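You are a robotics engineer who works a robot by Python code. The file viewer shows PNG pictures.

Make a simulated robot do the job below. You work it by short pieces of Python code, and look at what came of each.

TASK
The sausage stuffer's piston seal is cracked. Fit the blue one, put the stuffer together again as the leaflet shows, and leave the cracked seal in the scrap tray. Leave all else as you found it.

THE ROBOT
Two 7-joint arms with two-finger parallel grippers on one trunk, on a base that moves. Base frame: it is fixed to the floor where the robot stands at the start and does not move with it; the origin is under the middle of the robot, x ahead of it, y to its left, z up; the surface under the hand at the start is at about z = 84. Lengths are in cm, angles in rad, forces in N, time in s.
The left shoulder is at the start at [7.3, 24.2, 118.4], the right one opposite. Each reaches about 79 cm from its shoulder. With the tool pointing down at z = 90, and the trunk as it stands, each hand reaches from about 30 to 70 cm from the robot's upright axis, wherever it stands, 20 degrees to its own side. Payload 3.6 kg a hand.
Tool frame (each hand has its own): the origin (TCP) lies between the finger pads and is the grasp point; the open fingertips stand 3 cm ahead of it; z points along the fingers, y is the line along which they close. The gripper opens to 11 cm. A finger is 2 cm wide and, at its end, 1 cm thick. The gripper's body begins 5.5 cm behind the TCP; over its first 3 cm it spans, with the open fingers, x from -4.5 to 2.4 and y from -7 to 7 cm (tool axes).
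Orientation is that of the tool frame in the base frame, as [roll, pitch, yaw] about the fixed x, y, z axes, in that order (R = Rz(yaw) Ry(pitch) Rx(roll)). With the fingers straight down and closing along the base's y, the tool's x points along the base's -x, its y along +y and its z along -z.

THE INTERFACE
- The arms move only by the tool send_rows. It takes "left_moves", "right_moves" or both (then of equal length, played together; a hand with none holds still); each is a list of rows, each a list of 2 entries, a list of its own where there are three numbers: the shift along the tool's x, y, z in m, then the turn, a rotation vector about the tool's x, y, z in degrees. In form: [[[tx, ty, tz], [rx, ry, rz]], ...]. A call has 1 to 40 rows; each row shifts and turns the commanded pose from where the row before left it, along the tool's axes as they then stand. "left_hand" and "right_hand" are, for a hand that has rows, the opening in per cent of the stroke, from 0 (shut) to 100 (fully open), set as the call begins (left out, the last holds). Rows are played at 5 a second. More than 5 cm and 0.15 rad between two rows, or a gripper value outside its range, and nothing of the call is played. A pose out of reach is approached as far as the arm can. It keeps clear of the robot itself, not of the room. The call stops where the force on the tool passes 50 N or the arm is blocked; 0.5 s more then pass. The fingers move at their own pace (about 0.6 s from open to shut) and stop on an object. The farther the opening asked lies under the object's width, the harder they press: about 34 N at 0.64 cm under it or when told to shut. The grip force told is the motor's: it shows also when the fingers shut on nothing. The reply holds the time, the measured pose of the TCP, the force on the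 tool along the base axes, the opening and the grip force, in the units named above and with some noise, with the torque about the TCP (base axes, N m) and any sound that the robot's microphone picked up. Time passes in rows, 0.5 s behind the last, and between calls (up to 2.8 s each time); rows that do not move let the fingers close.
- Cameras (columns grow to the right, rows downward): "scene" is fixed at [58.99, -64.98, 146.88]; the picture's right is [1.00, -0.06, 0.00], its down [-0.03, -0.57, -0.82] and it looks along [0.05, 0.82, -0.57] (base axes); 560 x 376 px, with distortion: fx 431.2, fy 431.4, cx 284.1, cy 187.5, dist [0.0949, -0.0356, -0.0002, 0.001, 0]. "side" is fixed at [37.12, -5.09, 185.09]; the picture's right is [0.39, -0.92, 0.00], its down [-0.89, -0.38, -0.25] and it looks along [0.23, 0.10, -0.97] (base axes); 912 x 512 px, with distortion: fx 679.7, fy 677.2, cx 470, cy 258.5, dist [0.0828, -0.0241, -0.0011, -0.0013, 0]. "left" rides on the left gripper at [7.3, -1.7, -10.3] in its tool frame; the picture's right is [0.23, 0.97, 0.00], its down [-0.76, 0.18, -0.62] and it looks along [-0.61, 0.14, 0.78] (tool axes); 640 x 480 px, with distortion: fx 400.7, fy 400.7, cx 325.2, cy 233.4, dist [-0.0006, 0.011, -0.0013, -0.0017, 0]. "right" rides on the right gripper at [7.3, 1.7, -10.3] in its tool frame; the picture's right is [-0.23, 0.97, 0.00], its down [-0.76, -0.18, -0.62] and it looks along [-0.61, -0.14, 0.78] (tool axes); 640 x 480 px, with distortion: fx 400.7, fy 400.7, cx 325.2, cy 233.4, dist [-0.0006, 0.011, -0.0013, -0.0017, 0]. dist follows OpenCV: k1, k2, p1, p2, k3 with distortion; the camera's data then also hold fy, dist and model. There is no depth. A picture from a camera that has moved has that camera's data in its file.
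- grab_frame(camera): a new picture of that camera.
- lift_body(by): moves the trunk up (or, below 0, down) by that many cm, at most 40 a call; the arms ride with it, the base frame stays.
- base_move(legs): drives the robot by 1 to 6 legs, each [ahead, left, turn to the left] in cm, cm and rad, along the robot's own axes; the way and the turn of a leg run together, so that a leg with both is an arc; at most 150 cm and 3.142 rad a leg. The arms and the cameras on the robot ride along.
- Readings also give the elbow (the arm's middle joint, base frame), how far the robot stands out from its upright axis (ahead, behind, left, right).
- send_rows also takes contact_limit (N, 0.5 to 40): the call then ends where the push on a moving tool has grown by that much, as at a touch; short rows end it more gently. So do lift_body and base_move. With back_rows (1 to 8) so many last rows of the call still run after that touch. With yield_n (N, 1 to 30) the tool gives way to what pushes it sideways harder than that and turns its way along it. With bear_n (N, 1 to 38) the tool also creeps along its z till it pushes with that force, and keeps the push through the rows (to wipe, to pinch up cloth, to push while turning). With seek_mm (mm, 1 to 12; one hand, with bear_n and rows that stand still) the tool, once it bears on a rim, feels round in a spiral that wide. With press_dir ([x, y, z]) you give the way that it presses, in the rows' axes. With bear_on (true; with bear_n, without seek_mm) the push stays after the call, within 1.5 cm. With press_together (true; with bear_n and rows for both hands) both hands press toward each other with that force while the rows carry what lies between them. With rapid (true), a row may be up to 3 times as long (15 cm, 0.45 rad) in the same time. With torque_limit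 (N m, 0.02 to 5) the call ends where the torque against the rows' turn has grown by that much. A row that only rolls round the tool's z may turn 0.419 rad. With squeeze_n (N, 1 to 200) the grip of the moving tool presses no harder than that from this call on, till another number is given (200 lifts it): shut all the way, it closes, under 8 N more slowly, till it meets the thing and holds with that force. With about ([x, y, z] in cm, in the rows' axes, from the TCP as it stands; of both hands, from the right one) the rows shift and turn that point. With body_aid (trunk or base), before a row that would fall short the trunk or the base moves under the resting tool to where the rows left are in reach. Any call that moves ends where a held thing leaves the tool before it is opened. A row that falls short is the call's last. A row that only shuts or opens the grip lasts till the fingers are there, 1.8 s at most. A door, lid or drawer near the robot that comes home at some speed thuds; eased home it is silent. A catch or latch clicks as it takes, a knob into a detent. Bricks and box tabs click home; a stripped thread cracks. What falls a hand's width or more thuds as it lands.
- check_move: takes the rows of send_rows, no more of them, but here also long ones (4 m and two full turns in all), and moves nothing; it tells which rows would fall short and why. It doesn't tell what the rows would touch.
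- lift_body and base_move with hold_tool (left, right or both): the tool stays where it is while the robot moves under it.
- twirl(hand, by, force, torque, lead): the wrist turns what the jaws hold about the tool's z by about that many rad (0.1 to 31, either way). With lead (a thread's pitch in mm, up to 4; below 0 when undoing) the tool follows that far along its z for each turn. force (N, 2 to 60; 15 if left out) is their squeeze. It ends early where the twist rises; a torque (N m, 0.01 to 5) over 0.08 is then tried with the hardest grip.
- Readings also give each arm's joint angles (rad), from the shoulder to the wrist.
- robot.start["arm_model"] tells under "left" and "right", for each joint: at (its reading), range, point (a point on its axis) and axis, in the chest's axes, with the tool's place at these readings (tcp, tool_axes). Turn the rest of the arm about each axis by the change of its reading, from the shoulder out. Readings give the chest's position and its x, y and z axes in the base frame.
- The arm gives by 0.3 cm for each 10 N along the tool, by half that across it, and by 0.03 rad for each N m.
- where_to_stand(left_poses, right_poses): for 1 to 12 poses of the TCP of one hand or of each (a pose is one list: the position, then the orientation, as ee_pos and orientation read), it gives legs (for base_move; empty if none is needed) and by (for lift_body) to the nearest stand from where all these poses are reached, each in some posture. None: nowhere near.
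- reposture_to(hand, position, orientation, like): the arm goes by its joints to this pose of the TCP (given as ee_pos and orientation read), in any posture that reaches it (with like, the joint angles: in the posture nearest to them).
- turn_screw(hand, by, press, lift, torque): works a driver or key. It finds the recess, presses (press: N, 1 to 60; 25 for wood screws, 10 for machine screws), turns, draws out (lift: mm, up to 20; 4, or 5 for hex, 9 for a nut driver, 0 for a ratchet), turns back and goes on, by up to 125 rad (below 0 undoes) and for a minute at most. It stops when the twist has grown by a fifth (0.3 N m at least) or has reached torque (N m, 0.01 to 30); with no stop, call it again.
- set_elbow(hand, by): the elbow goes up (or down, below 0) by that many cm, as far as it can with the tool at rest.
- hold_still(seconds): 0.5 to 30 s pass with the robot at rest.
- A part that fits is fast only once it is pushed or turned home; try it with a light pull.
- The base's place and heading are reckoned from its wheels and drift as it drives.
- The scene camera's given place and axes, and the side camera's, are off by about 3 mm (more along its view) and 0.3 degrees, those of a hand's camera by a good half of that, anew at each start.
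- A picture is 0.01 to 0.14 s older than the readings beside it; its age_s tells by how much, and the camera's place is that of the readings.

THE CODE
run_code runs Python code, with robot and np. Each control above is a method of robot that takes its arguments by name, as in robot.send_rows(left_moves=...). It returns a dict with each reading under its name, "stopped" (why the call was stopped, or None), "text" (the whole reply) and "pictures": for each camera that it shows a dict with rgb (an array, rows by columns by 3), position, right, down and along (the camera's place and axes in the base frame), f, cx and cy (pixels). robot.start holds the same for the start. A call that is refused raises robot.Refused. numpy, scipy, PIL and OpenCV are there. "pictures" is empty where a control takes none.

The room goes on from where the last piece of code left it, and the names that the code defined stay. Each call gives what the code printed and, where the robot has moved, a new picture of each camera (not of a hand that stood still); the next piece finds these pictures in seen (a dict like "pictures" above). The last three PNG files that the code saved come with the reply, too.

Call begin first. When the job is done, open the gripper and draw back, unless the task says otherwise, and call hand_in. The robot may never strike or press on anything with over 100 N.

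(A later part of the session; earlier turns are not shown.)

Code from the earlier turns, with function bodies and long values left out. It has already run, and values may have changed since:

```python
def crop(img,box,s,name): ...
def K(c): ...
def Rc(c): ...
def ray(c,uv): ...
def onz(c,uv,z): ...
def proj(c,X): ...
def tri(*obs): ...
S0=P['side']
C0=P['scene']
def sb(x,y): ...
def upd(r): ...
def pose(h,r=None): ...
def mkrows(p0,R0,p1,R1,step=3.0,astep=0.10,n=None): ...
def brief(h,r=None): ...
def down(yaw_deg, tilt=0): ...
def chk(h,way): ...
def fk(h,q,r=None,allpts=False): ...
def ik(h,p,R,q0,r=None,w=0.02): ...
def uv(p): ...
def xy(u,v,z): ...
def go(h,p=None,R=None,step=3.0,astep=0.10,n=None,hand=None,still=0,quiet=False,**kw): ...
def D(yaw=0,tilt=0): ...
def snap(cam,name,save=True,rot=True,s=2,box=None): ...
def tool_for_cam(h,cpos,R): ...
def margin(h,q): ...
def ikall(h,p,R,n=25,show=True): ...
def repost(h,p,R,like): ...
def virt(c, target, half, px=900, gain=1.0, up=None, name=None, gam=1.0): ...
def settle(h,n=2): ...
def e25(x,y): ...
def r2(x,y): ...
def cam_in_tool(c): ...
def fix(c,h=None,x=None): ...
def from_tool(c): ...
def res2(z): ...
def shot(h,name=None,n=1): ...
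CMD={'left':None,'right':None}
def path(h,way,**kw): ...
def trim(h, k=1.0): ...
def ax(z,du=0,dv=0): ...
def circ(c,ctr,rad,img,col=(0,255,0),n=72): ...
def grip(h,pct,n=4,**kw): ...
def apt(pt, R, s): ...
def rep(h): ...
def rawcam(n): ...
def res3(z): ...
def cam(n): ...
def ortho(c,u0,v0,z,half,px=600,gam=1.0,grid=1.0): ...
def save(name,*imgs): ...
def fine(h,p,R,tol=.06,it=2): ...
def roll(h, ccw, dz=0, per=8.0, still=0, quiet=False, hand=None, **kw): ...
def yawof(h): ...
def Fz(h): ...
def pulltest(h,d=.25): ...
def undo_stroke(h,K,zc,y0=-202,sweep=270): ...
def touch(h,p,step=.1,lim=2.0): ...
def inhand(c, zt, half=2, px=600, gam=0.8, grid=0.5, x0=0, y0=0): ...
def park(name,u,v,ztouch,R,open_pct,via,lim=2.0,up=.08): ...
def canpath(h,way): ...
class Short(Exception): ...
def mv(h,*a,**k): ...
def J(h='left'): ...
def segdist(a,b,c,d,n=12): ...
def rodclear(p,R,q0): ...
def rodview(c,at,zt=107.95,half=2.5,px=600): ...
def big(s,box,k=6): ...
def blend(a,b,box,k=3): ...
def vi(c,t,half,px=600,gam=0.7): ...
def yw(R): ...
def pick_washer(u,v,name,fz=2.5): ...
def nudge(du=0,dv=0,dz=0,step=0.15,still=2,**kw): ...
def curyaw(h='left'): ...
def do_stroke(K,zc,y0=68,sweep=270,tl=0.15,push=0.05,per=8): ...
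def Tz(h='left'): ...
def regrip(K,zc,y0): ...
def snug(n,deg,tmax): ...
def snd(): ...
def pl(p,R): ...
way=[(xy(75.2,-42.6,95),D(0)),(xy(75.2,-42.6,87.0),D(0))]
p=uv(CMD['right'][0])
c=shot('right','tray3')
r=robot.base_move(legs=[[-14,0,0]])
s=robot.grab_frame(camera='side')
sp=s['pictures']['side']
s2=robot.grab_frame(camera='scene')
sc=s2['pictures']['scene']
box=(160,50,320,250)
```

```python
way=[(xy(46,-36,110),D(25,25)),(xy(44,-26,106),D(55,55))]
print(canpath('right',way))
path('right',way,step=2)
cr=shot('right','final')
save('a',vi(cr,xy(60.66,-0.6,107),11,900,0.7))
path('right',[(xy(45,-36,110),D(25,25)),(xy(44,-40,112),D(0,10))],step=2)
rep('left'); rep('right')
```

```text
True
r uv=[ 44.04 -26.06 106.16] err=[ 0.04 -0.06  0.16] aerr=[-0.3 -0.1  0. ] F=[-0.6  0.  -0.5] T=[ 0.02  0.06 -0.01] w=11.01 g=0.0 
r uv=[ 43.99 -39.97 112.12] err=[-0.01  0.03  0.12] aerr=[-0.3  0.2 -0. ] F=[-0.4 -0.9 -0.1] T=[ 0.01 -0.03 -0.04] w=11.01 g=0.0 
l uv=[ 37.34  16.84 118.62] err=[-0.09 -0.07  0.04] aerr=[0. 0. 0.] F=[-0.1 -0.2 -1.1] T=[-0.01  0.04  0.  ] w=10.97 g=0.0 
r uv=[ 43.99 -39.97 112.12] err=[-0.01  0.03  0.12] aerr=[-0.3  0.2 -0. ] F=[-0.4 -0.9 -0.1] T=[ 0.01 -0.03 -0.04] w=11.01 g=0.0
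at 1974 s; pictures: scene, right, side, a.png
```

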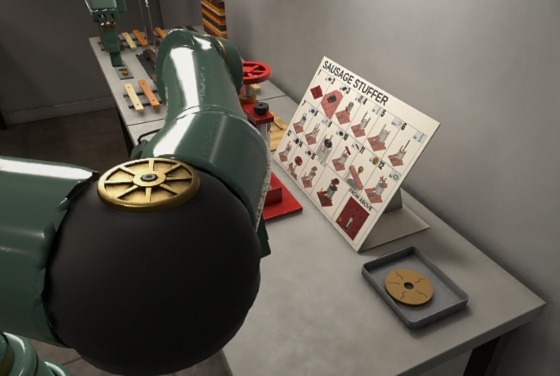

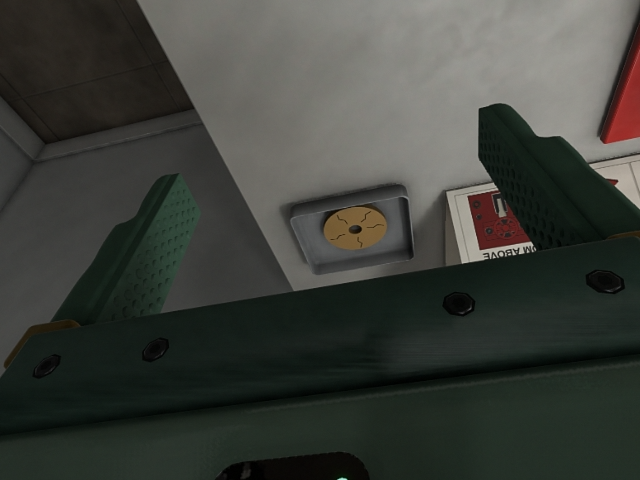

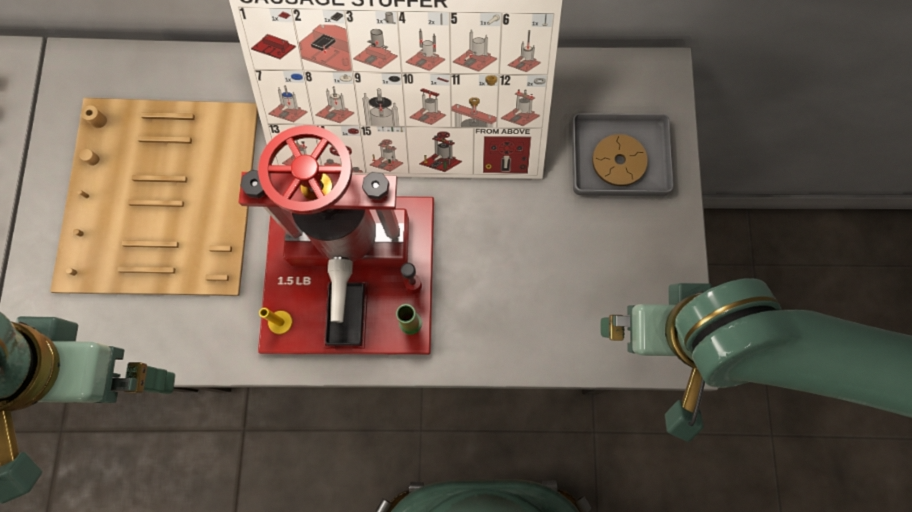

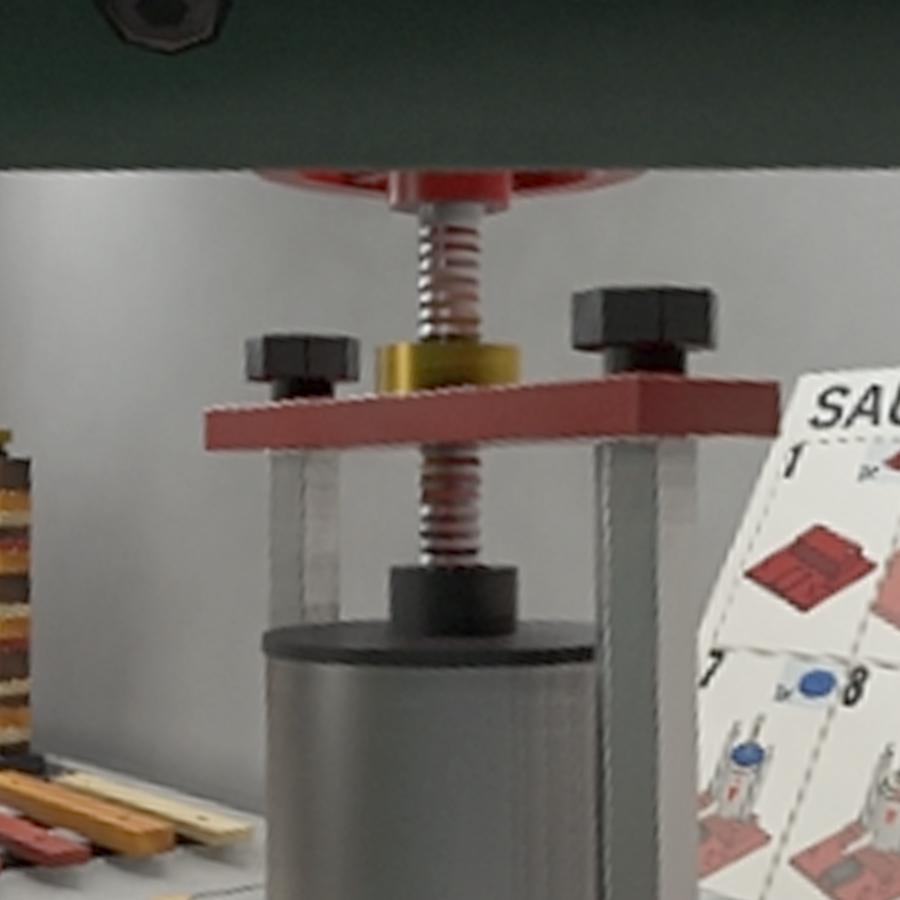

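Request:
hand_in()

```text
Handed in.
```

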